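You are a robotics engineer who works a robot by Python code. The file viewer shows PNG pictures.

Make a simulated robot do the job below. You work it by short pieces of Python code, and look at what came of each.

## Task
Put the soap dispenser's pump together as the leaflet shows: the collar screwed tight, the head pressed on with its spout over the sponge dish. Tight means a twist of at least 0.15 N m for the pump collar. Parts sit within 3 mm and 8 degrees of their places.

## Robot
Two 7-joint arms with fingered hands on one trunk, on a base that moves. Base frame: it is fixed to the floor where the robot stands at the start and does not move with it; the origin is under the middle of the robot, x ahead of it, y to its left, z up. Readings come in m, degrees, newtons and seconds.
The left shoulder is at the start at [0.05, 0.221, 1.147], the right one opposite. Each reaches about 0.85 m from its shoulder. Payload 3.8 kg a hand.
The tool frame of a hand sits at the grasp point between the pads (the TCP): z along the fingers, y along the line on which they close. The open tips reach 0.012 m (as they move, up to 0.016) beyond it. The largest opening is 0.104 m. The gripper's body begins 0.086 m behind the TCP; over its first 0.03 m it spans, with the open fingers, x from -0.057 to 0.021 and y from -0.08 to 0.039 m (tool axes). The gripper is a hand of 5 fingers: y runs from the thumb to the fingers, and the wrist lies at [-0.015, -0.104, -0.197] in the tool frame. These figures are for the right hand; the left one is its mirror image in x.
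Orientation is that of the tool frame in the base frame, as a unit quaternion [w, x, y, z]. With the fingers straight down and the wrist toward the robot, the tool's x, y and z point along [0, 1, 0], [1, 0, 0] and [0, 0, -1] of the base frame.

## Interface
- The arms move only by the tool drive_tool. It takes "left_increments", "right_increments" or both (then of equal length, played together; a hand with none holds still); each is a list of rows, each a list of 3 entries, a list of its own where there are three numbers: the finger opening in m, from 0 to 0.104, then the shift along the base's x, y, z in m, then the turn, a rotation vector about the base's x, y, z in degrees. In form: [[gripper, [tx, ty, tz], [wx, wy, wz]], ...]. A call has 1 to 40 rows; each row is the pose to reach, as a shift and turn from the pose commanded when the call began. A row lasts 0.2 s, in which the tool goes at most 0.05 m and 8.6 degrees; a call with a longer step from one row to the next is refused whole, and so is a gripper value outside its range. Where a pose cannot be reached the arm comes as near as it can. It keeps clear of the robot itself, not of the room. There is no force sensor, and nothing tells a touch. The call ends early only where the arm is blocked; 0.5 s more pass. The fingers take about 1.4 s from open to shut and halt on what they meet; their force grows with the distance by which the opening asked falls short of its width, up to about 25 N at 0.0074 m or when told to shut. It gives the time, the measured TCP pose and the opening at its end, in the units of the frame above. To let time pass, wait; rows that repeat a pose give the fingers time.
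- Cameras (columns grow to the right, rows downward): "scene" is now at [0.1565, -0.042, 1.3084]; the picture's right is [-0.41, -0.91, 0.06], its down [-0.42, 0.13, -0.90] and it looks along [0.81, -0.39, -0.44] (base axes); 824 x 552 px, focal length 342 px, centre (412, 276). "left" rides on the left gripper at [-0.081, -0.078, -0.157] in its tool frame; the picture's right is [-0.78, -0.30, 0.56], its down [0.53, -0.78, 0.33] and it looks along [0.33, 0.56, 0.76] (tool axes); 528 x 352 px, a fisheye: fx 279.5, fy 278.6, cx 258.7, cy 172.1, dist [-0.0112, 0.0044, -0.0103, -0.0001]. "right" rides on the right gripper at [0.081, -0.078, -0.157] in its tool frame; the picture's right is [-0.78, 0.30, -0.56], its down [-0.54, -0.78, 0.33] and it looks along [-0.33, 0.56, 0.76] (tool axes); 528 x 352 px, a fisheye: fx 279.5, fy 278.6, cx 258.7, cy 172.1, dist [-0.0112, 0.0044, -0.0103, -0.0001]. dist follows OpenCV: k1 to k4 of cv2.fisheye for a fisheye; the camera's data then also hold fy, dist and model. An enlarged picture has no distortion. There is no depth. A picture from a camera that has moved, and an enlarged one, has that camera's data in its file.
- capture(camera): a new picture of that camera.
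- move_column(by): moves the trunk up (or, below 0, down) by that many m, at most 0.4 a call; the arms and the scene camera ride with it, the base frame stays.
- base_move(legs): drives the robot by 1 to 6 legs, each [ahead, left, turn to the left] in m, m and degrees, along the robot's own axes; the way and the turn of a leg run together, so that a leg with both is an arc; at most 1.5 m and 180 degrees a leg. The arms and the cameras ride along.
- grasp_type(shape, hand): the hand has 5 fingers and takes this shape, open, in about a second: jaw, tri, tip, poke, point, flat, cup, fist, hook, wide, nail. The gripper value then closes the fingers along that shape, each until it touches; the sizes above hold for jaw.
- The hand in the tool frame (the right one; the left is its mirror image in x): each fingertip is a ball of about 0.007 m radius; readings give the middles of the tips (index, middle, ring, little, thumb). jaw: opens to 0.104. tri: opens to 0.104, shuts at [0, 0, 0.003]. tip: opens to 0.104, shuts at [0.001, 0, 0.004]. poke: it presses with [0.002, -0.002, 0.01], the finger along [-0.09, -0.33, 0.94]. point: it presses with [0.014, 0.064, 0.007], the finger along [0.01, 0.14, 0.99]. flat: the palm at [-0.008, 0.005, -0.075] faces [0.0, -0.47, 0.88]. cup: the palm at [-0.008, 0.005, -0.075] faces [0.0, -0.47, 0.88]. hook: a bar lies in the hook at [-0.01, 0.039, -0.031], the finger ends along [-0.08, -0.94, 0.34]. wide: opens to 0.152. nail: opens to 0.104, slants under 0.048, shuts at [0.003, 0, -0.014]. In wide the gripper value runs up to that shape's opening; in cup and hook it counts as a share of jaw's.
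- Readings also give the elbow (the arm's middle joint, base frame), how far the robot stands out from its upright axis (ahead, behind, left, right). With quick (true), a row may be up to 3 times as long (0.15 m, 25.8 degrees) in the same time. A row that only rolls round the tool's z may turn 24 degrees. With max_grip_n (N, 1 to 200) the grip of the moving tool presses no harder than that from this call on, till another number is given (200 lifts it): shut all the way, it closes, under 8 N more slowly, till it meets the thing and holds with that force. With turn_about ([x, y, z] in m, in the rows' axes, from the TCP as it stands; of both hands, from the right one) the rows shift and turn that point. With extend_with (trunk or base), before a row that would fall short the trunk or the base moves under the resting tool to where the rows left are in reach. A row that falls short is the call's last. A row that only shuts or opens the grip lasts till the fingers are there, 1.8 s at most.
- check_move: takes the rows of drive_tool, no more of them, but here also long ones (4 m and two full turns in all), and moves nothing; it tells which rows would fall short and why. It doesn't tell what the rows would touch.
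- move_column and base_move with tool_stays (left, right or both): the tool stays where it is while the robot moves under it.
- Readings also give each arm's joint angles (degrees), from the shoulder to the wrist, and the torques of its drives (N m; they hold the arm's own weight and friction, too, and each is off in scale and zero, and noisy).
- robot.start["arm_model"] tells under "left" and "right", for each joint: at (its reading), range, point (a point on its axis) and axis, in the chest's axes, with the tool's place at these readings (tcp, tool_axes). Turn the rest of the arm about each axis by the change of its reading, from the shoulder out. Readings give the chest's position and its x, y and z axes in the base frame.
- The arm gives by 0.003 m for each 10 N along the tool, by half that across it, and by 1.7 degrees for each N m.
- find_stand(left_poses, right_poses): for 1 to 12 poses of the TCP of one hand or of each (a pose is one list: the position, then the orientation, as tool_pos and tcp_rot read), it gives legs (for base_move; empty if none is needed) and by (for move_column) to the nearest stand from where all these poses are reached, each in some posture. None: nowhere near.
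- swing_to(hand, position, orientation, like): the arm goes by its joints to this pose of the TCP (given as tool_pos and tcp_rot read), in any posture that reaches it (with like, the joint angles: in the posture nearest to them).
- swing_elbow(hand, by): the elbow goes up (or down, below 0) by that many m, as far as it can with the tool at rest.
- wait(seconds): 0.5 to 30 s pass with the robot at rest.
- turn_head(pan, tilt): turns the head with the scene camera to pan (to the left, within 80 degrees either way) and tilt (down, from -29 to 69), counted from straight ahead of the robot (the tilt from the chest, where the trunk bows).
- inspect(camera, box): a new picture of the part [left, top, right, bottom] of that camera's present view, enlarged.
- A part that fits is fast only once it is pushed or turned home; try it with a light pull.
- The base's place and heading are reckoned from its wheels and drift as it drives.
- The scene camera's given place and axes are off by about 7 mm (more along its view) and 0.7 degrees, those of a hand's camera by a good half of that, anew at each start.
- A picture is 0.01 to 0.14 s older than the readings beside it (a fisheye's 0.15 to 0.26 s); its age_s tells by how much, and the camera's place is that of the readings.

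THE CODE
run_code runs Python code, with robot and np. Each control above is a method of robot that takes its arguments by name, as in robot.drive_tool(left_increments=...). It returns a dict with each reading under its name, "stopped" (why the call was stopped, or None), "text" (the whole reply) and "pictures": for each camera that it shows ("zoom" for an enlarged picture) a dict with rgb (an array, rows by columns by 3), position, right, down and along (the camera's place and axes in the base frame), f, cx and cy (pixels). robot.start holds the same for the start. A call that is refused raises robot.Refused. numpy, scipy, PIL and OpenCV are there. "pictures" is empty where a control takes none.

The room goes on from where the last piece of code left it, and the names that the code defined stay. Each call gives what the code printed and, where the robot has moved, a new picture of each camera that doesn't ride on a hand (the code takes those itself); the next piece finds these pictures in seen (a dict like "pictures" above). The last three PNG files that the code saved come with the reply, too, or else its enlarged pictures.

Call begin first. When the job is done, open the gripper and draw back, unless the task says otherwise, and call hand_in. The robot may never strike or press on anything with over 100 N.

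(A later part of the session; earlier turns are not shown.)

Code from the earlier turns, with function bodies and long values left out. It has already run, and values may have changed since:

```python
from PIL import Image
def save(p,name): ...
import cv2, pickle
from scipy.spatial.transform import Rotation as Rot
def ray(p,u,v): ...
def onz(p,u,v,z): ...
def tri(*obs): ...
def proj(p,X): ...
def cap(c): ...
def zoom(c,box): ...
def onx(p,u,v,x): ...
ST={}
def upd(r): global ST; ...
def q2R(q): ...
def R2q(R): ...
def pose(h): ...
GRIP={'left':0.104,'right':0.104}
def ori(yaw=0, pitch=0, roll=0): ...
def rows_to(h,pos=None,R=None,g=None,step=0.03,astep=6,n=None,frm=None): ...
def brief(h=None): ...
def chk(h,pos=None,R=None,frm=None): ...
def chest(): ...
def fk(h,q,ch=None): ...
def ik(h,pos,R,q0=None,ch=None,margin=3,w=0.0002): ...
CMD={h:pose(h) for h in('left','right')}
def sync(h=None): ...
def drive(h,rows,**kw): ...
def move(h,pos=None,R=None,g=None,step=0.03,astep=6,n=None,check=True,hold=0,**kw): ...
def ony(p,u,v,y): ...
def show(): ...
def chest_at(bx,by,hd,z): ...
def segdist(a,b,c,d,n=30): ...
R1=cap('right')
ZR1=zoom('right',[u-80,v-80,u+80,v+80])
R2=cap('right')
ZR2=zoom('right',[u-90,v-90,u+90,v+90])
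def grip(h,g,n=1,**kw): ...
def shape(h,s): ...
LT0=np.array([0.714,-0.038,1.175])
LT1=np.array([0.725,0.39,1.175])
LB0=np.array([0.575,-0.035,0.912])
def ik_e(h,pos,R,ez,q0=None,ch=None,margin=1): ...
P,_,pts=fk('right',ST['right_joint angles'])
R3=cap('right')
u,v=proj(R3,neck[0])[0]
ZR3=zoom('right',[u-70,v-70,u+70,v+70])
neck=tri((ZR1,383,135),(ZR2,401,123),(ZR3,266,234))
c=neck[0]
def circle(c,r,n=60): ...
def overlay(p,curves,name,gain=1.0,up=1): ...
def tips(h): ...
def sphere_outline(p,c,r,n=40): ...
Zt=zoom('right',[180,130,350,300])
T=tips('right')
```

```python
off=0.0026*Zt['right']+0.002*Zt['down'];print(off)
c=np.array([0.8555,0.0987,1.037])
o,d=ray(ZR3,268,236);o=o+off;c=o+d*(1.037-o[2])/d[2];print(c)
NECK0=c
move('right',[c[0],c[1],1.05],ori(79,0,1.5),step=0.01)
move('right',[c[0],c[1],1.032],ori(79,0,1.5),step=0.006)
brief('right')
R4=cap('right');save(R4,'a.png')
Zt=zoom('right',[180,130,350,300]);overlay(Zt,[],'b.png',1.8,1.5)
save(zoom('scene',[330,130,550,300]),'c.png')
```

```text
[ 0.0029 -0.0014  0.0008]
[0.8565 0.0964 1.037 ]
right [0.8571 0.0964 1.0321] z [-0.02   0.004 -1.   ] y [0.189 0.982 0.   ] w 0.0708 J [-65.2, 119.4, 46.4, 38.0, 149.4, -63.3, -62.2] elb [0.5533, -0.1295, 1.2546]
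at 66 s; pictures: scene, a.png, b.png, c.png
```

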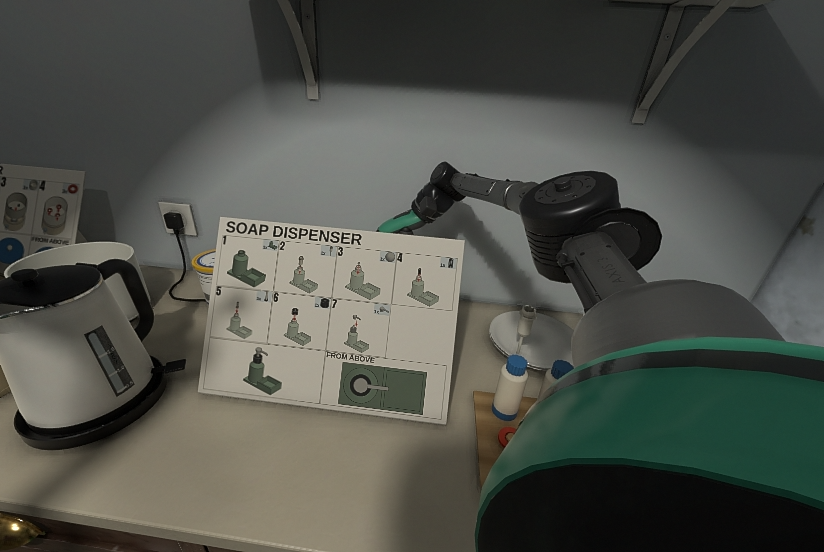

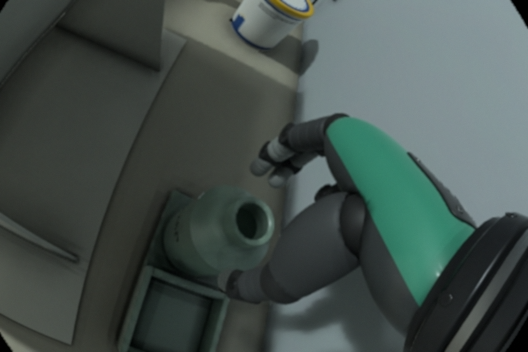

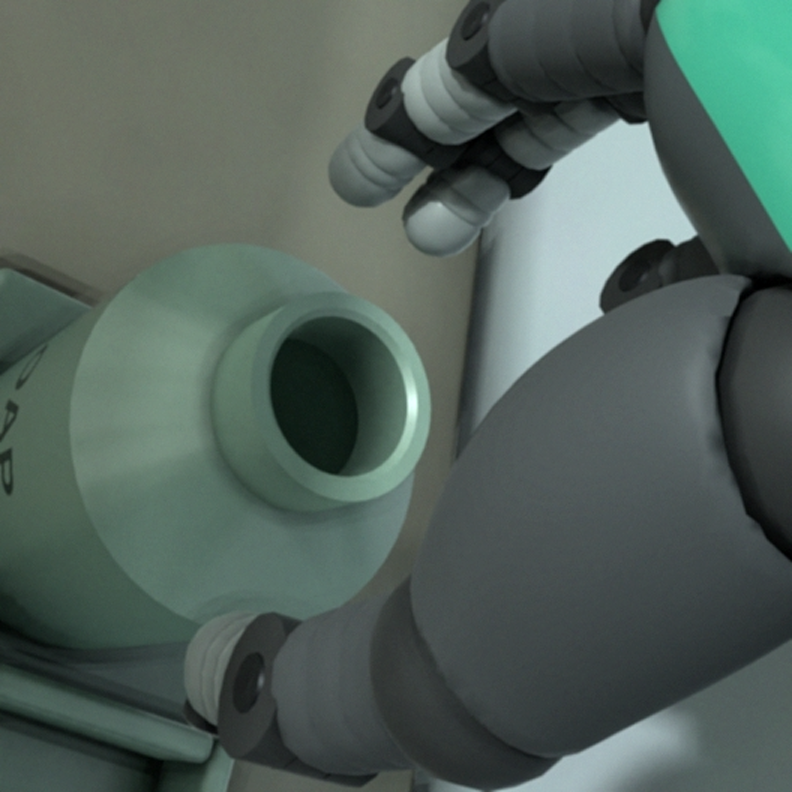

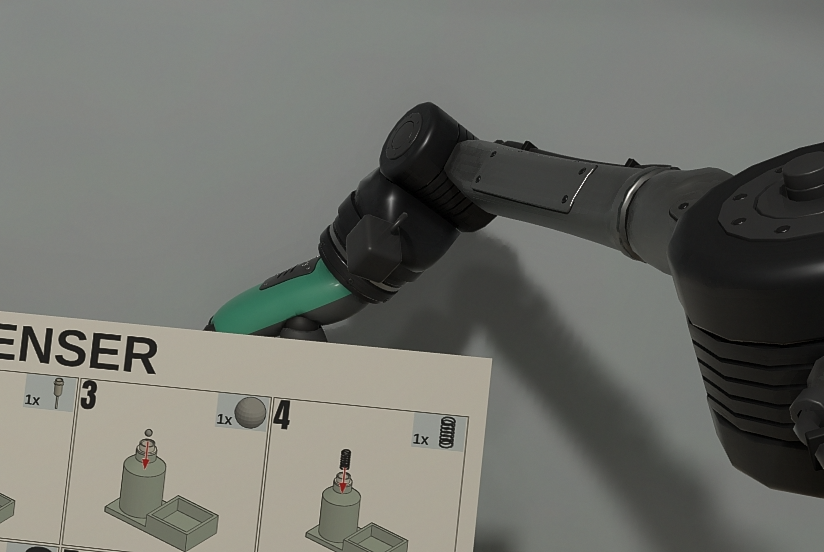

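```python
def tq(h,n=1):
    v=[]
    for i in range(n):
        upd(robot.wait(seconds=0.5));v.append(ST[h+'_joint torques'])
    return np.mean(v,0)
t0=tq('right',3);print(t0)
grip('right',0.05);grip('right',0.0,max_grip_n=8);print(ST['right_grip_width'],ST['right_fingertips'])
grip('right',0.0,max_grip_n=25);print(ST['right_grip_width'],ST['right_fingertips']);brief('right')
Zt=zoom('right',[140,130,350,340]);overlay(Zt,[],'a.png',1.8,1.3)
print(tq('right',3))
move('right',CMD['right'][0]+[0,0,0.012],step=0.004);brief('right');print(ST['right_fingertips'])
print(tq('right',3))
Zt=zoom('right',[140,130,350,340]);overlay(Zt,[],'b.png',1.8,1.3)
```

```text
[13.3133  5.0933  4.1067 -2.21    0.5767  0.3367  0.0533]
0.0284 [[0.0095, 0.0231, 0.0039], [-0.0087, 0.0281, 0.0036], [-0.0256, -0.0072, -0.057], [-0.036, -0.0077, -0.0634], [0.0008, -0.0179, 0.0032]]
0.026 [[0.0079, 0.0173, 0.0024], [-0.0098, 0.0238, 0.0034], [-0.0249, -0.0057, -0.0621], [-0.0358, -0.0068, -0.0689], [0.0011, -0.0129, 0.0022]]
right [0.8562 0.0979 1.0335] z [-0.017  0.01  -1.   ] y [0.189 0.982 0.006] w 0.026 J [-64.7, 119.2, 46.3, 38.5, 149.2, -63.0, -61.9] elb [0.552, -0.1343, 1.2575]
[10.6233  4.32    2.73   -1.74   -0.0567  0.39   -0.0533]
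right [0.8579 0.097  1.0436] z [-0.017  0.008 -1.   ] y [0.191 0.982 0.004] w 0.0077 J [-63.6, 119.5, 46.2, 37.9, 148.5, -64.2, -61.4] elb [0.5468, -0.1327, 1.2604]
[[0.0091, 0.015, 0.0048], [-0.0081, 0.015, 0.0033], [-0.0257, -0.008, -0.0566], [-0.0362, -0.0081, -0.0629], [-0.0008, -0.0072, 0.0031]]
[13.11    5.5633  4.1067 -2.1867  0.5867  0.3567  0.05  ]
at 76 s; pictures: scene, a.png, b.png
```

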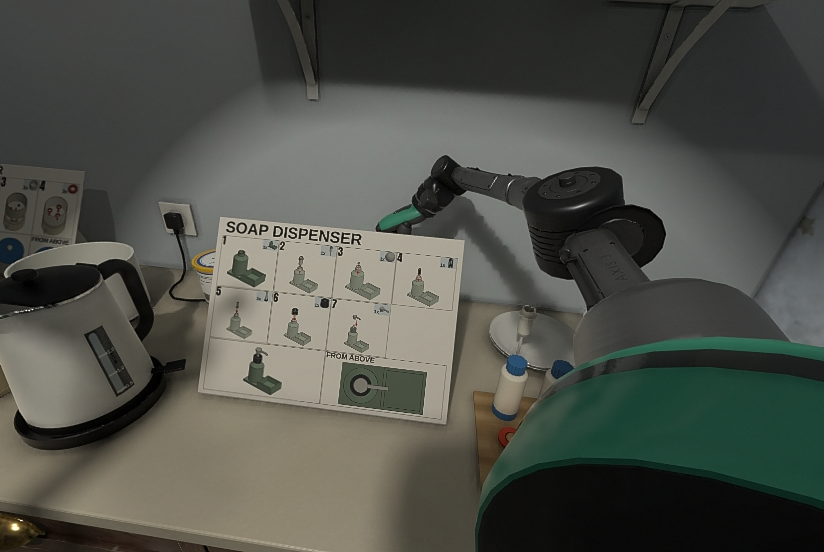

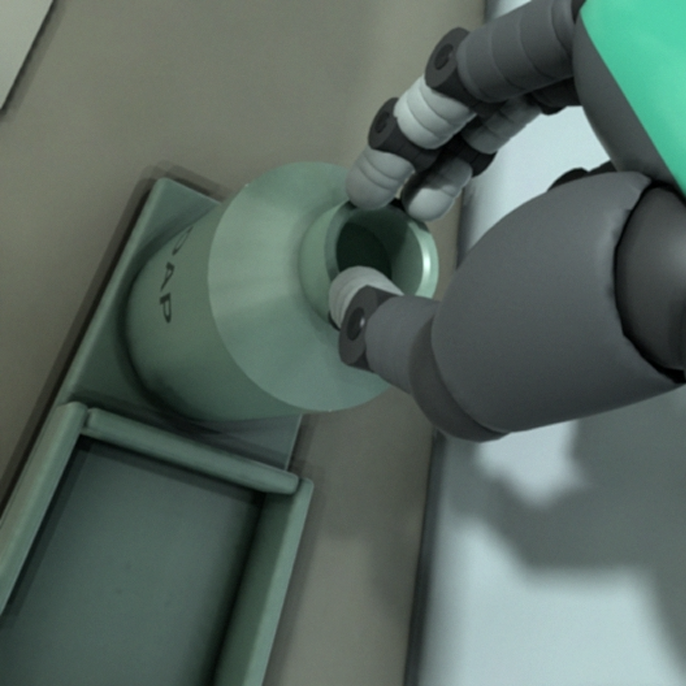

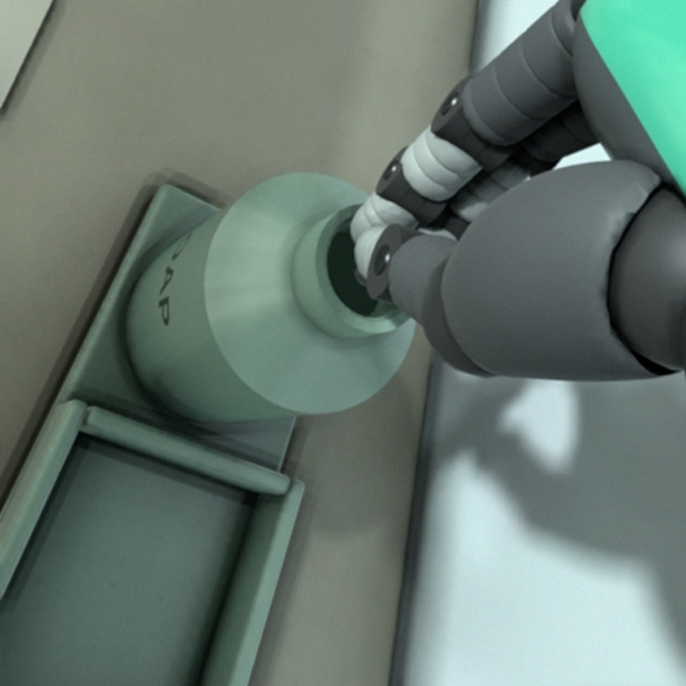

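```python
move('right',CMD['right'][0]+[0,0,0.015],step=0.008)
grip('right',0.07);upd(robot.wait(seconds=0.5))
upd(robot.move_column(by=-0.025,tool_stays='both'));print(ST['stopped']);sync();brief('right')
R=ori(79,0,1.0)
q,e1,e2=ik('right',np.array([0.863,0.1,1.021]),R,margin=1);P,_,pts=fk('right',q);print(q.round(),e1,e2,min(segdist(pts[3],pts[5],LT0,LT1),segdist(pts[3],pts[5],LT0,LB0)))
move('right',[0.863,0.1,1.05],R,step=0.01)
move('right',[0.863,0.1,1.021],R,step=0.006)
brief('right')
Zt=zoom('right',[140,130,350,340]);overlay(Zt,[],'a.png',1.8,1.3)
save(zoom('scene',[330,130,550,300]),'c.png')
```

```text
None
right [0.8551 0.0961 1.0594] z [-0.017  0.008 -1.   ] y [0.191 0.982 0.004] w 0.0715 J [-54.2, 119.3, 42.0, 39.7, 146.7, -67.4, -58.6] elb [0.5514, -0.1333, 1.2537]
[-62. 121.  44.  36. 151. -65. -62.] 1.2232983500078707e-07 3.7226159233468065e-05 0.056410859181176054
right [0.8644 0.1013 1.0194] z [-0.02   0.006 -1.   ] y [0.189 0.982 0.002] w 0.0715 J [-62.8, 120.9, 44.7, 35.3, 151.0, -65.4, -62.6] elb [0.5559, -0.1205, 1.2336]
at 82 s; pictures: scene, a.png, c.png
```

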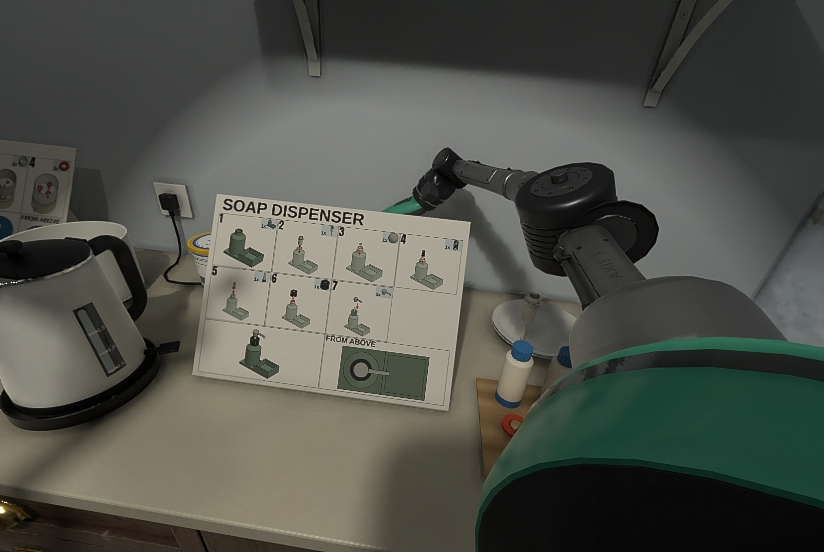

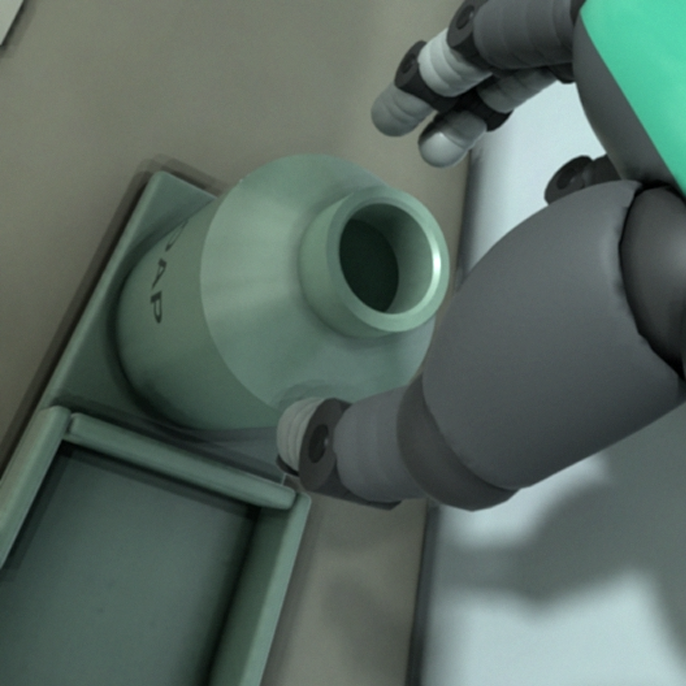

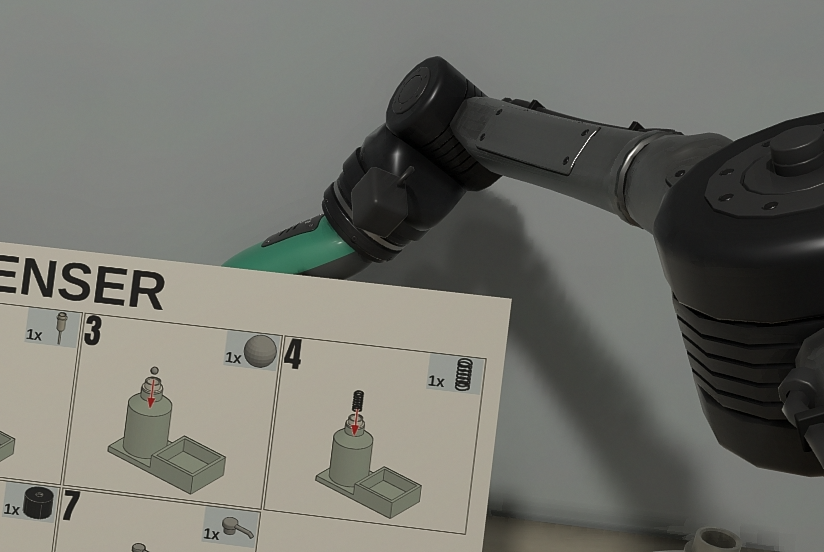

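```python
def circ3(T):
    a,b,c=[np.array(T[i][:2]) for i in(0,1,4)]
    A=2*np.array([a-b,a-c]);y=np.array([a@a-b@b,a@a-c@c]);m=np.linalg.solve(A,y);return m,np.linalg.norm(a-m)
print(tq('right',2))
grip('right',0.052);grip('right',0.0,max_grip_n=8);print(ST['right_grip_width'],ST['right_fingertips'],circ3(ST['right_fingertips']))
grip('right',0.0,max_grip_n=22);print(ST['right_grip_width'],ST['right_fingertips'],circ3(ST['right_fingertips']));brief('right')
Zt=zoom('right',[140,130,350,340]);overlay(Zt,[],'a.png',1.8,1.3)
print(tq('right',2))
```

```text
[13.405  5.28   3.925 -2.5    0.6    0.32   0.075]
0.0285 [[0.0087, 0.0207, 0.004], [-0.0089, 0.0207, 0.004], [-0.025, -0.0075, -0.0602], [-0.0344, -0.007, -0.0651], [0.0001, -0.0225, 0.0029]] (array([-0.0001, -0.    ]), np.float64(0.0224967223692944))
0.0244 [[0.0085, 0.0193, 0.0032], [-0.0089, 0.0196, 0.003], [-0.025, -0.0057, -0.0639], [-0.0358, -0.006, -0.0688], [-0.0003, -0.0223, 0.0031]] (array([-0.0005, -0.0005]), np.float64(0.021783810929866542))
right [0.8626 0.1009 1.0212] z [-0.017  0.008 -1.   ] y [0.189 0.982 0.004] w 0.0244 J [-62.7, 120.8, 44.8, 35.5, 151.0, -65.2, -62.7] elb [0.555, -0.124, 1.2346]
[13.11   5.735  3.81  -1.96   0.595  0.525  0.1  ]
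at 87 s; pictures: scene, a.png
```

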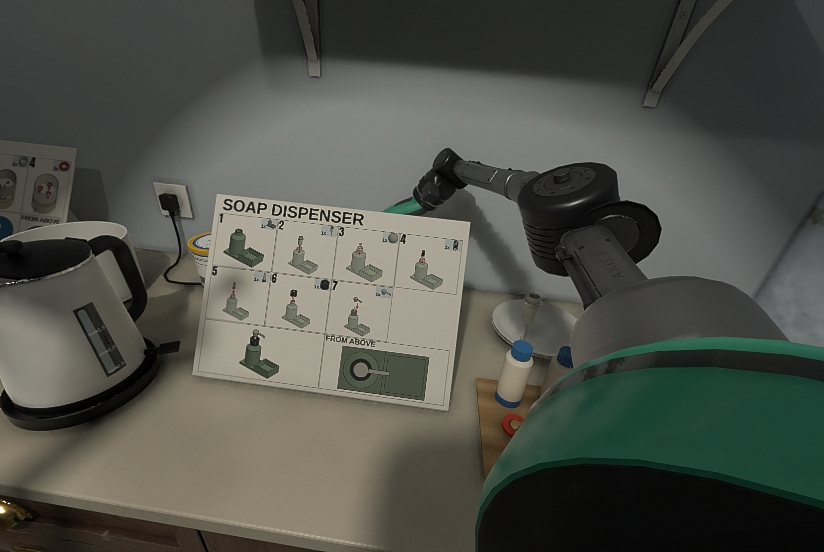

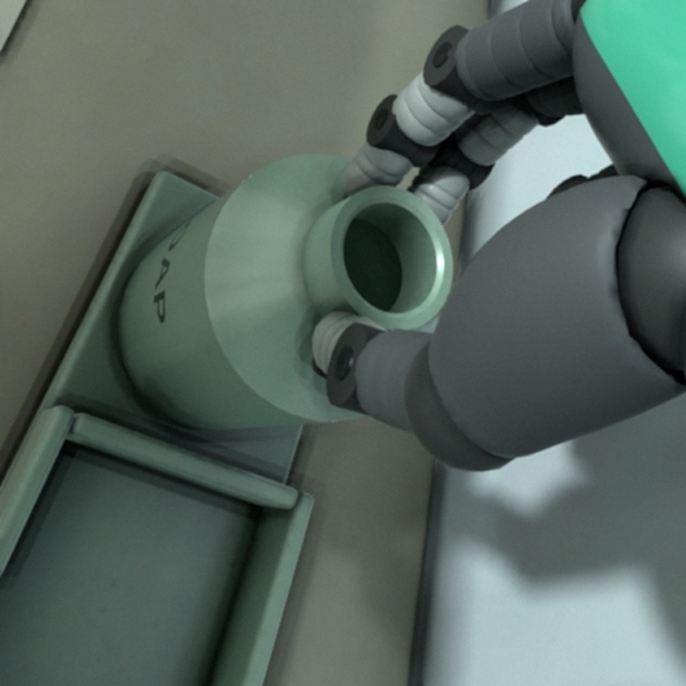

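```python
move('right',CMD['right'][0]+[0,0,0.006],step=0.002);brief('right');print(ST['right_fingertips'])
print(tq('right',3))
Zt=zoom('right',[140,130,350,340]);overlay(Zt,[],'b.png',1.8,1.3)
```

```text
right [0.8662 0.0993 1.0215] z [-0.018  0.006 -1.   ] y [0.191 0.982 0.002] w 0.0243 J [-62.6, 121.1, 44.9, 34.7, 150.9, -65.8, -62.7] elb [0.5554, -0.1188, 1.2347]
[[0.0089, 0.0197, 0.0044], [-0.0085, 0.0195, 0.0039], [-0.0257, -0.0048, -0.0656], [-0.0375, -0.0058, -0.0708], [0.0012, -0.0223, 0.0033]]
[16.9567  6.9133  5.6767 -3.4367  1.3133  0.5033  0.1667]
at 90 s; pictures: scene, b.png
```

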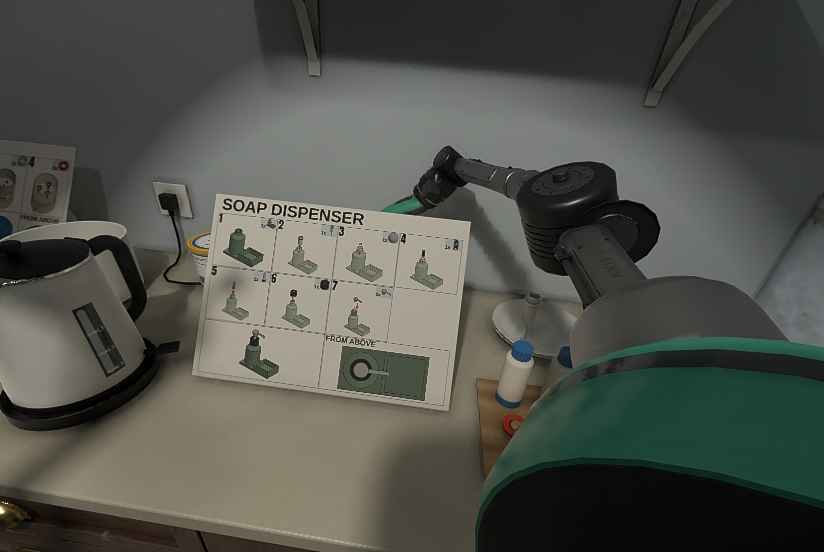

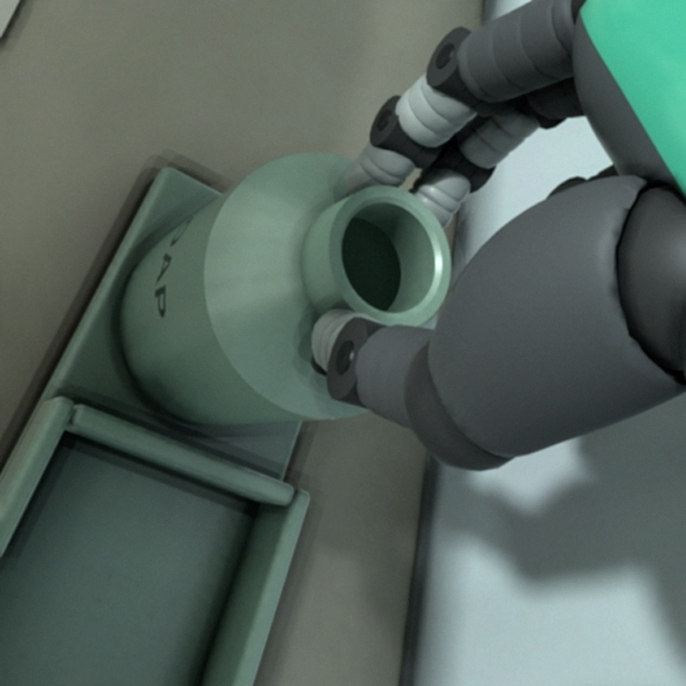

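```python
def jac(h,q=None):
    q=np.array(ST[h+'_joint angles'] if q is None else q,float);P,R0,_=fk(h,q);J=np.zeros((6,7))
    for i in range(7):
        dq=q.copy();dq[i]+=0.01;P1,R1_,_=fk(h,dq)
        J[:3,i]=(P1-P)/np.radians(0.01);J[3:,i]=(R1_*R0.inv()).as_rotvec()/np.radians(0.01)
    return J
SIG=np.array([0.2,0.2,0.15,0.1,0.03,0.03,0.02])
def wrench(h,dt,full=True):
    # wrench that the arm exerts on the world
    J=jac(h);A=J.T if full else J[:3].T
    return np.linalg.lstsq(A/SIG[:,None],np.array(dt)/SIG,rcond=None)[0]
tfree=np.array([13.405,5.28,3.925,-2.5,0.6,0.32,0.075])
print(wrench('right',np.array([16.9567,6.9133,5.6767,-3.4367,1.3133,0.5033,0.1667])-tfree))
move('right',CMD['right'][0]+[0,0,0.008],step=0.002);brief('right');print(ST['right_fingertips'])
t=tq('right',3);print(t,wrench('right',t-tfree))
Zt=zoom('right',[140,130,350,340]);overlay(Zt,[],'b.png',1.8,1.3)
```

```text
[ 2.9436  1.7553  6.7263 -0.3056  0.6417  0.3296]
right [0.8636 0.1001 1.034 ] z [-0.026  0.005 -1.   ] y [ 0.193  0.981 -0.001] w 0.0125 J [-61.9, 121.9, 44.8, 33.2, 150.6, -67.7, -61.9] elb [0.551, -0.1184, 1.2381]
[[0.0079, 0.0097, 0.0014], [-0.0088, 0.0082, 0.001], [-0.0253, -0.0059, -0.0631], [-0.0359, -0.007, -0.0684], [0.0018, -0.0002, -0.0019]]
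[10.91    5.33    2.5167 -1.49    0.15   -0.0767  0.0033] [ 4.1453  1.7016 -4.3086 -0.4475  0.9909  0.591 ]
at 93 s; pictures: scene, b.png
```

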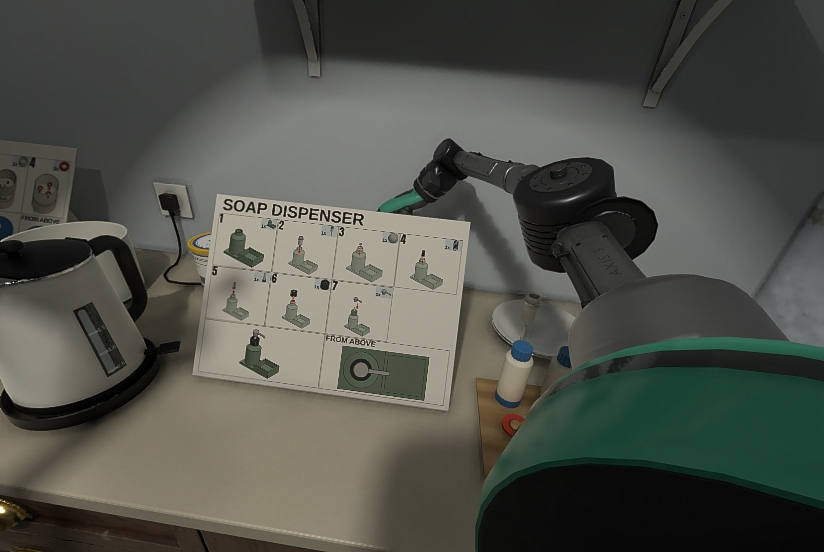

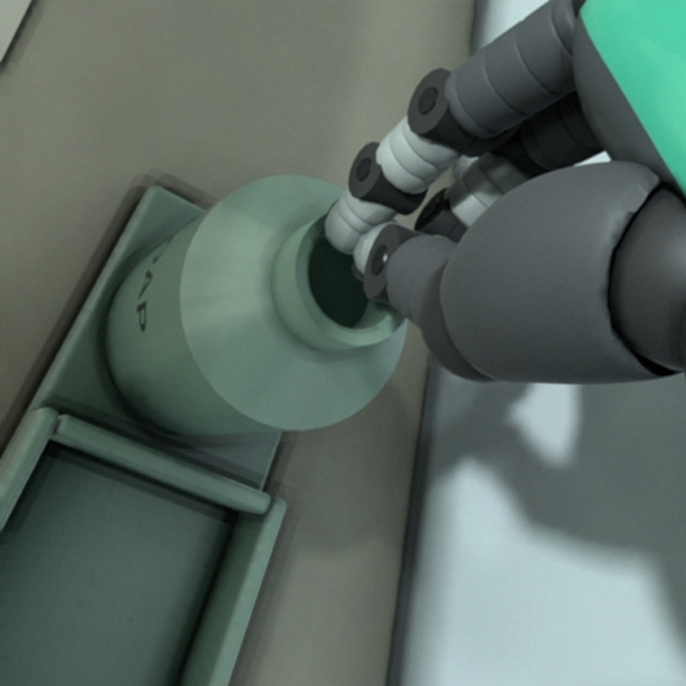

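```python
move('right',CMD['right'][0]+[0,0,0.02],step=0.008)
grip('right',0.07)
move('right',[0.855,0.0965,1.075],ori(78),step=0.01);brief('right')
R3b=cap('right');u,v=proj(R3,[0.8548, 0.0965, 1.0396])[0];ZR3b=zoom('right',[u-70,v-70,u+70,v+70])
print(R3['position'],R3b['position'],R3['along'],R3b['along'])
Image.fromarray(np.clip(np.hstack([ZR3['rgb'],ZR3b['rgb']])*1.8,0,255).astype('uint8')).save('a.png')
Image.fromarray(np.clip(np.hstack([R3['rgb'],R3b['rgb']])*1.5,0,255).astype('uint8')).save('b.png')
```

```text
right [0.8574 0.0967 1.0738] z [-0.006 -0.001 -1.   ] y [ 0.203  0.979 -0.003] w 0.0708 J [-51.9, 119.2, 42.0, 40.7, 144.1, -67.5, -56.4] elb [0.5496, -0.1368, 1.261]
[0.7586 0.0389 1.2311] [0.7628 0.0387 1.2311] [ 0.4453  0.4716 -0.761 ] [ 0.436   0.4748 -0.7645]
at 97 s; pictures: scene, a.png, b.png
```

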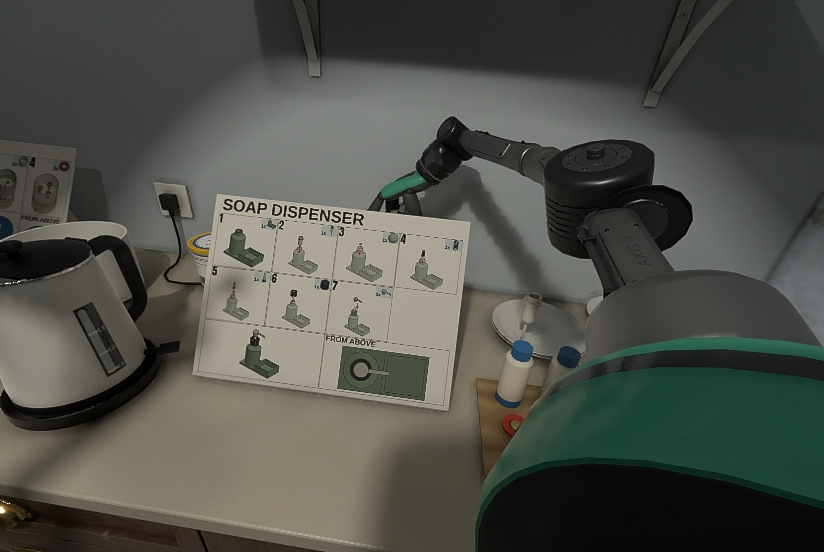

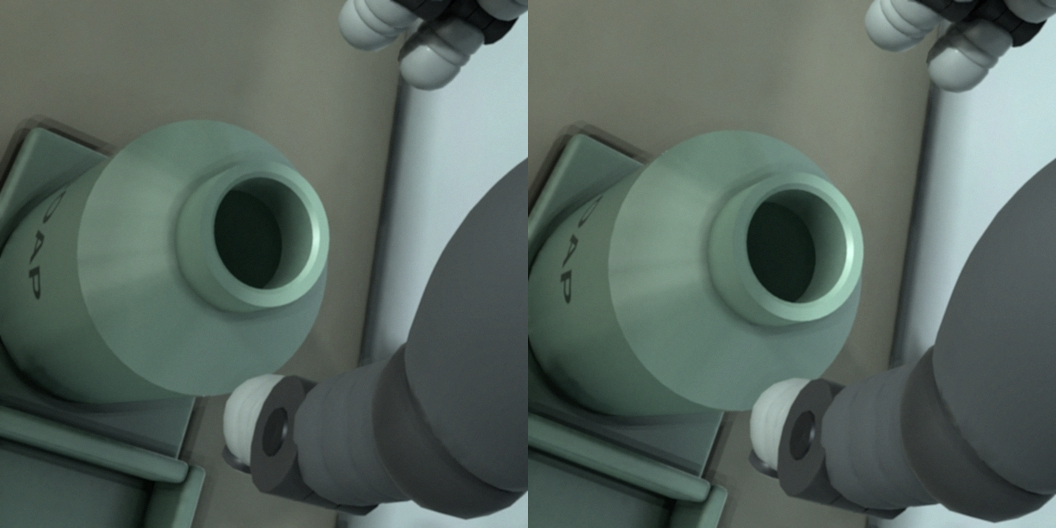

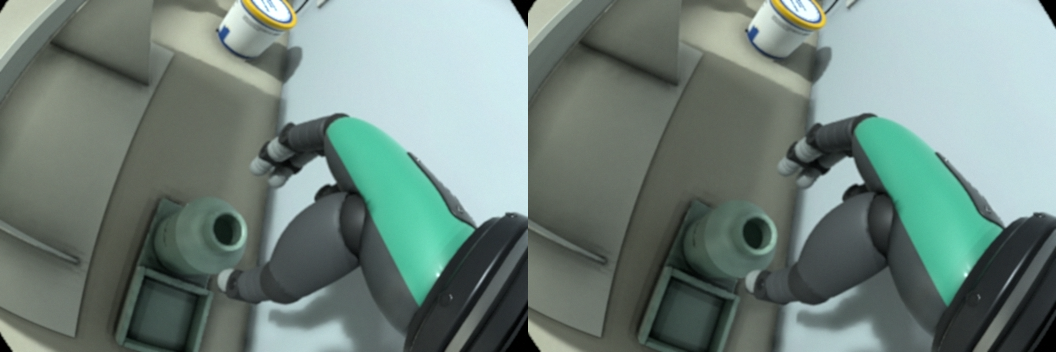

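```python
print([onz(R1,u,v,0.93).round(3) for u,v in[(45,335),(60,300),(80,287),(100,283),(120,287),(140,298),(160,316),(172,340)]])
print('foot',onz(R3b,74,337,0.91),onz(R3b,174,52,0.91))
print('plate corners',onz(R3b,112,343,0.94),onz(R3b,164,199,0.915))
o,d=ray(ZR3b,272,246);
o0,d0=ray(ZR3,266,234);a=o+d*(1.033-o[2])/d[2];b=o0+d0*(1.033-o0[2])/d0[2];print(a,b,a-b)
for pos in[[0.85,0.01,0.975],[0.84,0.01,0.975],[0.83,-0.05,1.15],[0.7,-0.13,1.16],[0.55,-0.1,1.16],[0.48,0.0,1.12],[0.48,0.1,0.975],[0.48,0.2,0.975]]:
  for yaw in(80,):
    q,e1,e2=ik('right',np.array(pos),ori(yaw),margin=1);P,_,pts=fk('right',q);print(pos,yaw,q.round(),round(e1,3),round(e2,1),pts[3].round(2),round(min(segdist(pts[3],pts[5],LT0,LT1),segdist(pts[3],pts[5],LT0,LB0)),3))
```

```text
[array([ 0.704, -0.247,  0.93 ]), array([ 0.711, -0.186,  0.93 ]), array([ 0.733, -0.154,  0.93 ]), array([ 0.759, -0.136,  0.93 ]), array([ 0.788, -0.129,  0.93 ]), array([ 0.822, -0.133,  0.93 ]), array([ 0.859, -0.149,  0.93 ]), array([ 0.888, -0.181,  0.93 ])]
foot [ 0.7569 -0.0389  0.91  ] [0.7571 0.3822 0.91  ]
plate corners [ 0.7961 -0.0266  0.94  ] [0.8204 0.1469 0.915 ]
[0.8586 0.097  1.033 ] [0.8546 0.0991 1.033 ] [ 0.004  -0.0021  0.    ]
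[0.85, 0.01, 0.975] 80 [-52. 103.  40.  52. 141. -62. -66.] 0.0 0.0 [ 0.54 -0.21  1.22] 0.101
[0.84, 0.01, 0.975] 80 [-48. 100.  40.  57. 136. -61. -63.] 0.0 0.0 [ 0.54 -0.22  1.21] 0.101
[0.83, -0.05, 1.15] 80 [-21. 100.  43.  51. 118. -88. -55.] 0.0 0.0 [ 0.52 -0.24  1.25] 0.2
[0.7, -0.13, 1.16] 80 [ 64. 126. -52.  91. 138. -78. -53.] 0.0 0.0 [ 0.4  -0.36  1.29] 0.269
[0.55, -0.1, 1.16] 80 [ 78. 146. -54. 125. 140. -73. -40.] 0.0 0.0 [ 0.29 -0.39  1.28] 0.299
[0.48, 0.0, 1.12] 80 [ 90. 131. -56. 143. 124. -69. -10.] 0.004 1.1 [ 0.36 -0.39  1.22] 0.28
[0.48, 0.1, 0.975] 80 [  -1.   28.   26.  143.   55. -104.   -8.] 0.007 2.2 [ 0.38 -0.2   0.94] 0.194
[0.48, 0.2, 0.975] 80 [-49.  99.  49. 134.  70. -50.  34.] 0.0 0.0 [ 0.53 -0.23  1.22] 0.195
at 97 s; pictures: none, as the robot has not moved
```

```python
R=ori(79,0,1.0)
move('right',[0.865,0.098,1.05],R,step=0.01)
move('right',[0.865,0.098,1.020],R,step=0.006)
grip('right',0.052);grip('right',0.0,max_grip_n=8);print(ST['right_grip_width'],circ3(ST['right_fingertips']))
grip('right',0.0,max_grip_n=18);print(ST['right_grip_width'],circ3(ST['right_fingertips']));brief('right')
Zt=zoom('right',[140,130,350,340]);overlay(Zt,[],'a.png',1.8,1.3)
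move('right',[0.863,0.078,1.020],R,step=0.004);print(ST['right_grip_width'],circ3(ST['right_fingertips']));brief('right')
Zt=zoom('right',[140,130,350,340]);overlay(Zt,[],'b.png',1.8,1.3)
```

```text
0.028 (array([-0.0017, -0.0012]), np.float64(0.023080776506042195))
0.0274 (array([-0.0004, -0.0001]), np.float64(0.022508114344370937))
right [0.8667 0.0992 1.0193] z [-0.018  0.006 -1.   ] y [0.189 0.982 0.002] w 0.0274 J [-64.2, 121.2, 46.3, 33.6, 150.9, -66.0, -63.3] elb [0.5577, -0.1183, 1.2315]
0.0251 (array([0.0007, 0.001 ]), np.float64(0.02225933416678482))
right [0.8625 0.082  1.0186] z [-0.017  0.012 -1.   ] y [0.189 0.982 0.008] w 0.0251 J [-60.5, 117.2, 45.2, 38.4, 148.5, -65.4, -63.1] elb [0.5527, -0.1388, 1.2342]
at 105 s; pictures: scene, a.png, b.png
```

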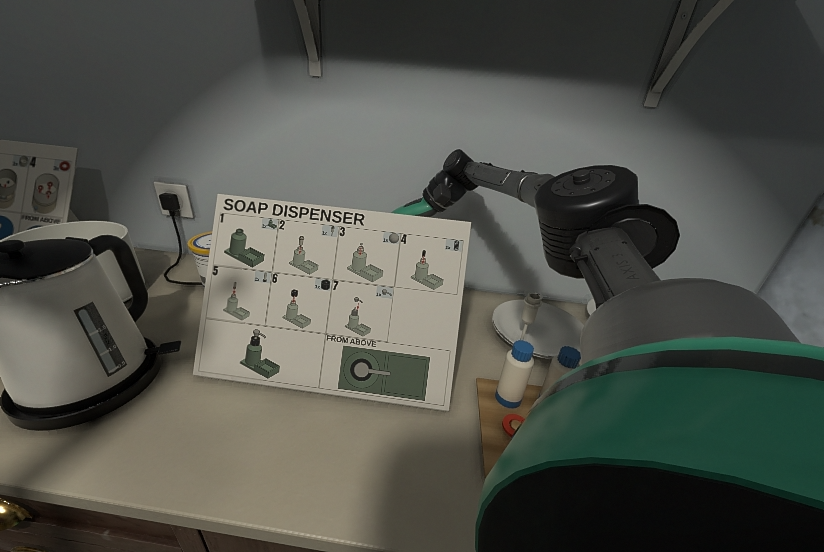

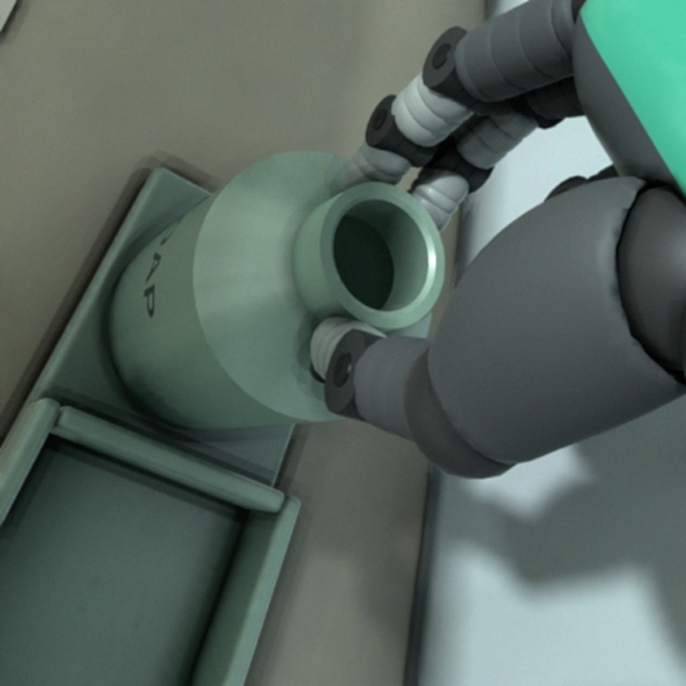

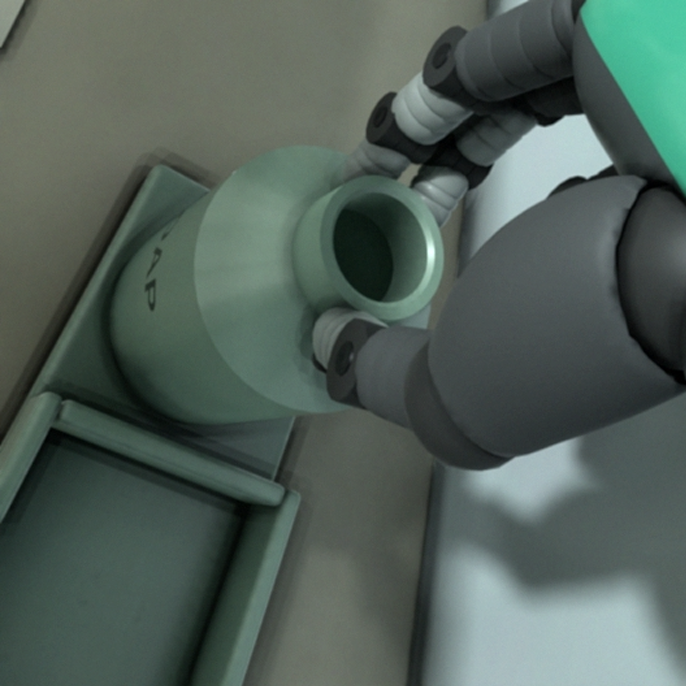

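```python
t_drag=tq('right',2)
move('right',[0.856,0.030,1.020],R,step=0.005);print(ST['right_grip_width'],circ3(ST['right_fingertips']));brief('right')
t1=tq('right',2);Pg=pose('right')[0]
grip('right',0.07);t0=tq('right',2);print(wrench('right',t1-t0),wrench('right',t1-t0,False));brief('right')
R5=cap('right');save(R5,'a.png')
move('right',[0.856,0.030,1.09],R,step=0.015)
R6=cap('right');save(R6,'b.png')
```

```text
0.0256 (array([0.0009, 0.001 ]), np.float64(0.022248183219719154))
right [0.8556 0.0341 1.0205] z [-0.017  0.01  -1.   ] y [0.189 0.982 0.006] w 0.0256 J [-52.1, 108.6, 42.9, 46.4, 141.6, -66.2, -62.6] elb [0.5452, -0.1837, 1.2346]
[ 0.8143 -5.0641 -2.8602 -0.3428  0.3881  0.1243] [-1.0786 -6.2081 -3.2664]
right [0.8572 0.0299 1.0177] z [-0.02   0.002 -1.   ] y [ 0.191  0.982 -0.002] w 0.0684 J [-52.3, 108.5, 42.7, 46.2, 141.4, -66.4, -62.7] elb [0.5445, -0.1844, 1.2323]
at 114 s; pictures: scene, a.png, b.png
```

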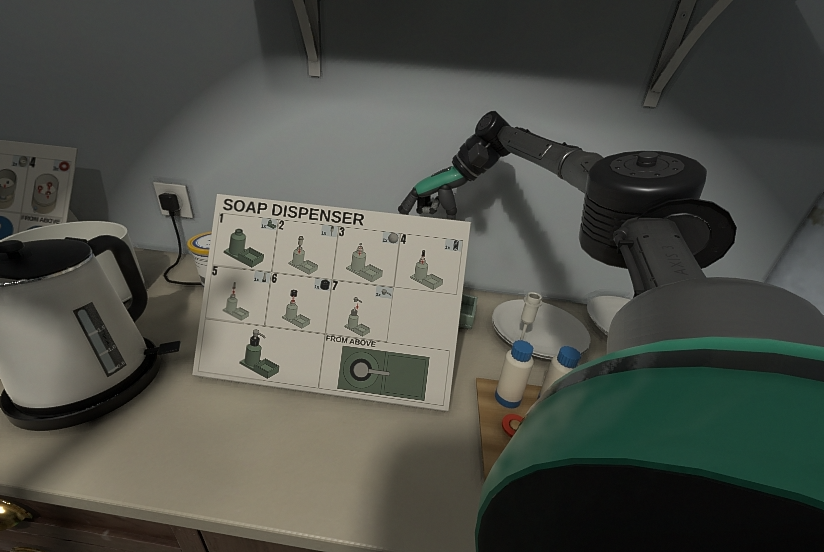

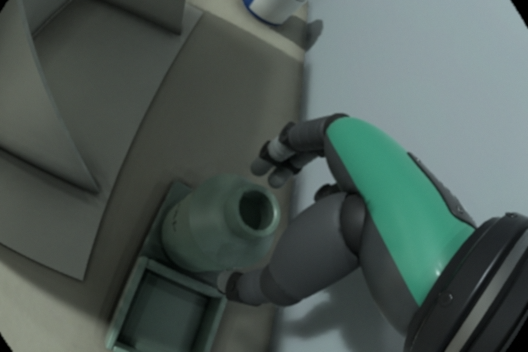

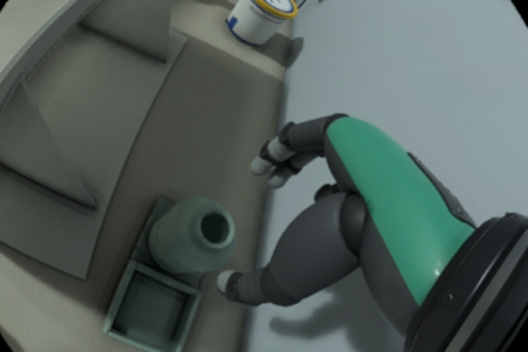

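```python
shape('right','jaw');print(ST['right_fingertips'])
R=ori(81,0,0)
for z in(1.03,0.977):
    q,e1,e2=ik('right',np.array([0.851,0.036,z]),R,margin=1);P,_,pts=fk('right',q);print(q.round(),round(e1,3),pts[3].round(2),round(min(segdist(pts[3],pts[5],LT0,LT1),segdist(pts[3],pts[5],LT0,LB0)),3))
move('right',[0.851,0.036,1.02],R,step=0.012)
move('right',[0.851,0.036,0.995],R,step=0.006)
brief('right');print(tq('right',2))
save(cap('right'),'a.png')
save(zoom('scene',[380,130,600,340]),'c.png')
```

```text
[[0.0062, 0.0545, 0.004], [-0.0104, 0.0591, 0.0043], [-0.0274, 0.052, 0.0025], [-0.0441, 0.0499, -0.0151], [-0.0005, -0.0589, 0.0014]]
[-49. 108.  42.  49. 139. -67. -62.] 0.0 [ 0.54 -0.19  1.24] 0.097
[-57. 107.  43.  50. 144. -61. -67.] 0.0 [ 0.55 -0.19  1.22] 0.08
right [0.8514 0.0378 0.9933] z [-0.008 -0.001 -1.   ] y [ 0.161  0.987 -0.003] w 0.0971 J [-54.5, 107.5, 42.8, 49.2, 142.1, -63.1, -64.7] elb [0.546, -0.1877, 1.2266]
[10.965  7.95   5.28  -1.3    0.6    0.35   0.07 ]
at 121 s; pictures: scene, a.png, c.png
```

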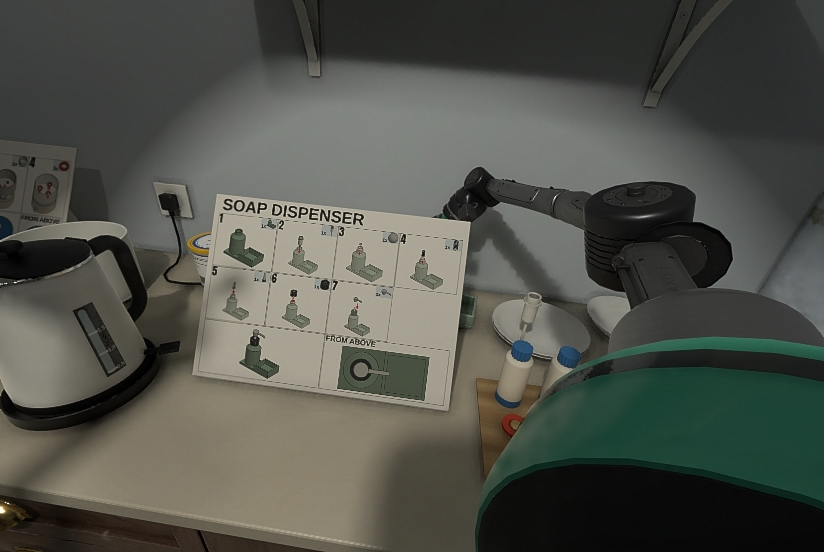

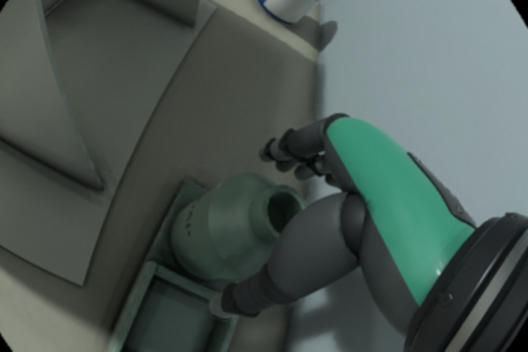

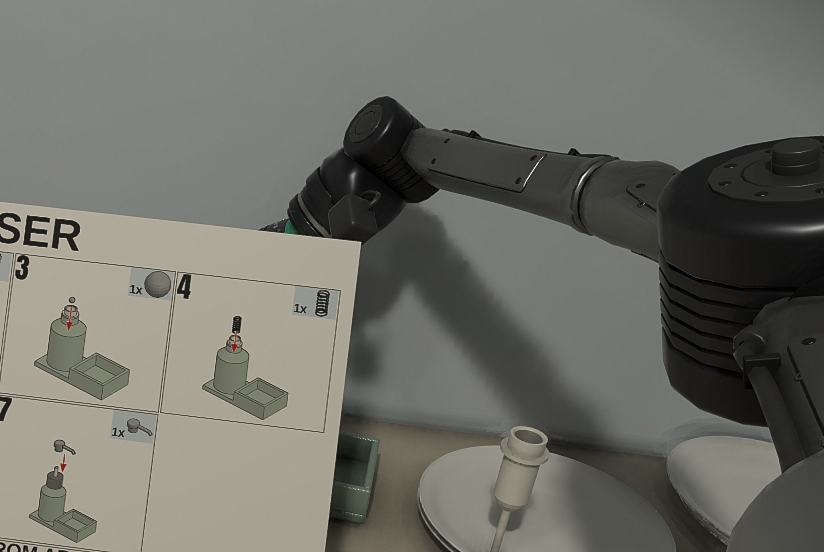

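```python
R=ori(84,0,0)
move('right',[0.852,0.035,0.978],R,step=0.005);brief('right')
tfree=tq('right',3);print(tfree)
grip('right',0.08);grip('right',0.0,max_grip_n=10);print(ST['right_grip_width'],ST['right_fingertips'])
grip('right',0.0,max_grip_n=200);print(ST['right_grip_width'],ST['right_fingertips']);brief('right')
t=tq('right',2);print(wrench('right',t-tfree,False))
Ra=cap('right');save(Ra,'a.png')
move('right',CMD['right'][0]+[0,0,0.012],step=0.003);brief('right');print(ST['right_fingertips'])
t=tq('right',2);print(wrench('right',t-tfree,False))
Rb=cap('right');save(Rb,'b.png')
```

```text
right [0.8527 0.0371 0.975 ] z [-0.006  0.    -1.   ] y [ 0.11   0.994 -0.   ] w 0.0971 J [-60.4, 109.5, 44.3, 45.1, 147.3, -64.3, -70.9] elb [0.5497, -0.1782, 1.217]
[11.1667  6.4167  4.7833 -1.62    0.6433  0.2733  0.0833]
0.0651 [[0.0067, 0.0391, 0.0043], [-0.0104, 0.0404, 0.0042], [-0.0265, 0.0347, -0.0003], [-0.0427, 0.0359, -0.0121], [0.0002, -0.0401, 0.0029]]
0.0618 [[0.0055, 0.0391, 0.0044], [-0.0104, 0.0404, 0.0042], [-0.0275, 0.0337, -0.0002], [-0.0427, 0.0359, -0.0121], [-0.0003, -0.039, 0.0026]]
right [0.8523 0.0367 0.9759] z [-0.008  0.    -1.   ] y [ 0.1    0.995 -0.   ] w 0.0618 J [-60.9, 109.8, 44.5, 44.5, 147.8, -64.8, -71.6] elb [0.5505, -0.1738, 1.2211]
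[0.6752 0.5884 0.7219]
right [0.8535 0.0363 0.988 ] z [-0.004 -0.002 -1.   ] y [ 0.102  0.995 -0.002] w 0.0591 J [-58.0, 109.2, 44.1, 45.4, 145.6, -65.7, -69.9] elb [0.5484, -0.1789, 1.2225]
[[0.0055, 0.0391, 0.0044], [-0.0104, 0.0404, 0.0042], [-0.0272, 0.0335, 0.0], [-0.0428, 0.0349, -0.0121], [0.0008, -0.0386, 0.0032]]
[-0.1747 -0.3734  6.8561]
at 135 s; pictures: scene, a.png, b.png
```

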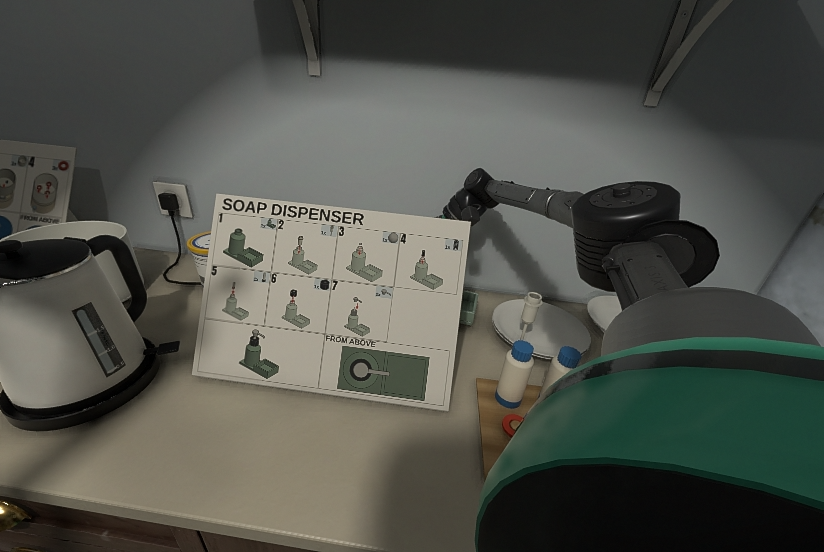

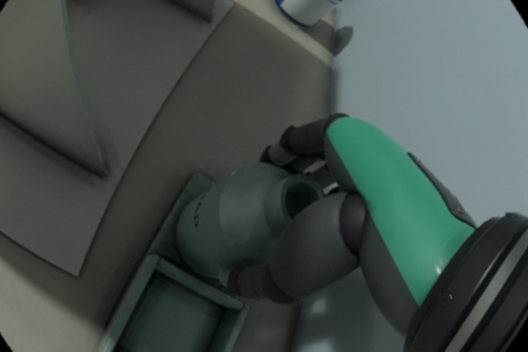

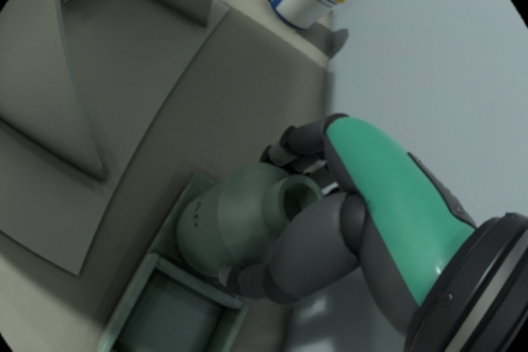

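```python
Za=zoom('right',[140,130,350,340])
upd(robot.wait(seconds=6));Zb=zoom('right',[140,130,350,340]);print(ST['right_grip_width'])
Image.fromarray(np.clip(np.hstack([Za['rgb'],Zb['rgb']])*1.8,0,255).astype('uint8')).save('a.png')
def path_rows(h,wps,step=0.03,astep=6,g=None):
    p0,R0=CMD[h];rows=[];p,R=p0,R0
    g=GRIP[h] if g is None else g
    for pos,Rn in wps:
        pos=np.array(pos,float);Rn=R if Rn is None else Rn
        w=(Rn*R.inv()).as_rotvec(degrees=True)
        n=int(max(1,np.ceil(np.linalg.norm(pos-p)/step),np.ceil(np.linalg.norm(w)/astep)))
        for i in range(1,n+1):
            Ri=Rot.from_rotvec(w*i/n,degrees=True)*R
            rows.append([float(g),(p+(pos-p)*i/n-p0).tolist(),(Ri*R0.inv()).as_rotvec(degrees=True).tolist()])
        p,R=pos,Rn
    return rows
def chkpath(h,wps,step=0.06,astep=12):
    rows=path_rows(h,wps,step,astep)
    t=robot.check_move(**{h+'_increments':rows})['text'];print(len(rows),t.split('\n')[0]);return 'would fall short' not in t
W=[([0.86,0.02,1.08],None),([0.85,-0.13,1.17],None),([0.6,-0.13,1.17],None),([0.52,0.1,1.13],None),([0.465,0.2,1.05],None),([0.465,0.2,0.975],None)]
chkpath('right',W)
W=[([0.86,0.02,1.08],None),([0.85,-0.13,1.17],None),([0.62,-0.13,1.17],ori(80)),([0.55,0.1,1.13],None),([0.48,0.22,1.05],None),([0.48,0.22,0.975],None)]
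chkpath('right',W)
```

```text
0.0587
20 right hand would fall short: row 5 (row 5: the arm is stretched; short by 0.019 m and 0.0 degrees; another posture of the arm reaches the last pose; with extend_with the robot looks for a place from which the rows are in reach)
19 right hand would fall short: row 5 (row 5: the arm is stretched; short by 0.019 m and 0.0 degrees; another posture of the arm reaches the last pose; with extend_with the robot looks for a place from which the rows are in reach)
at 141 s; pictures: scene, a.png
```

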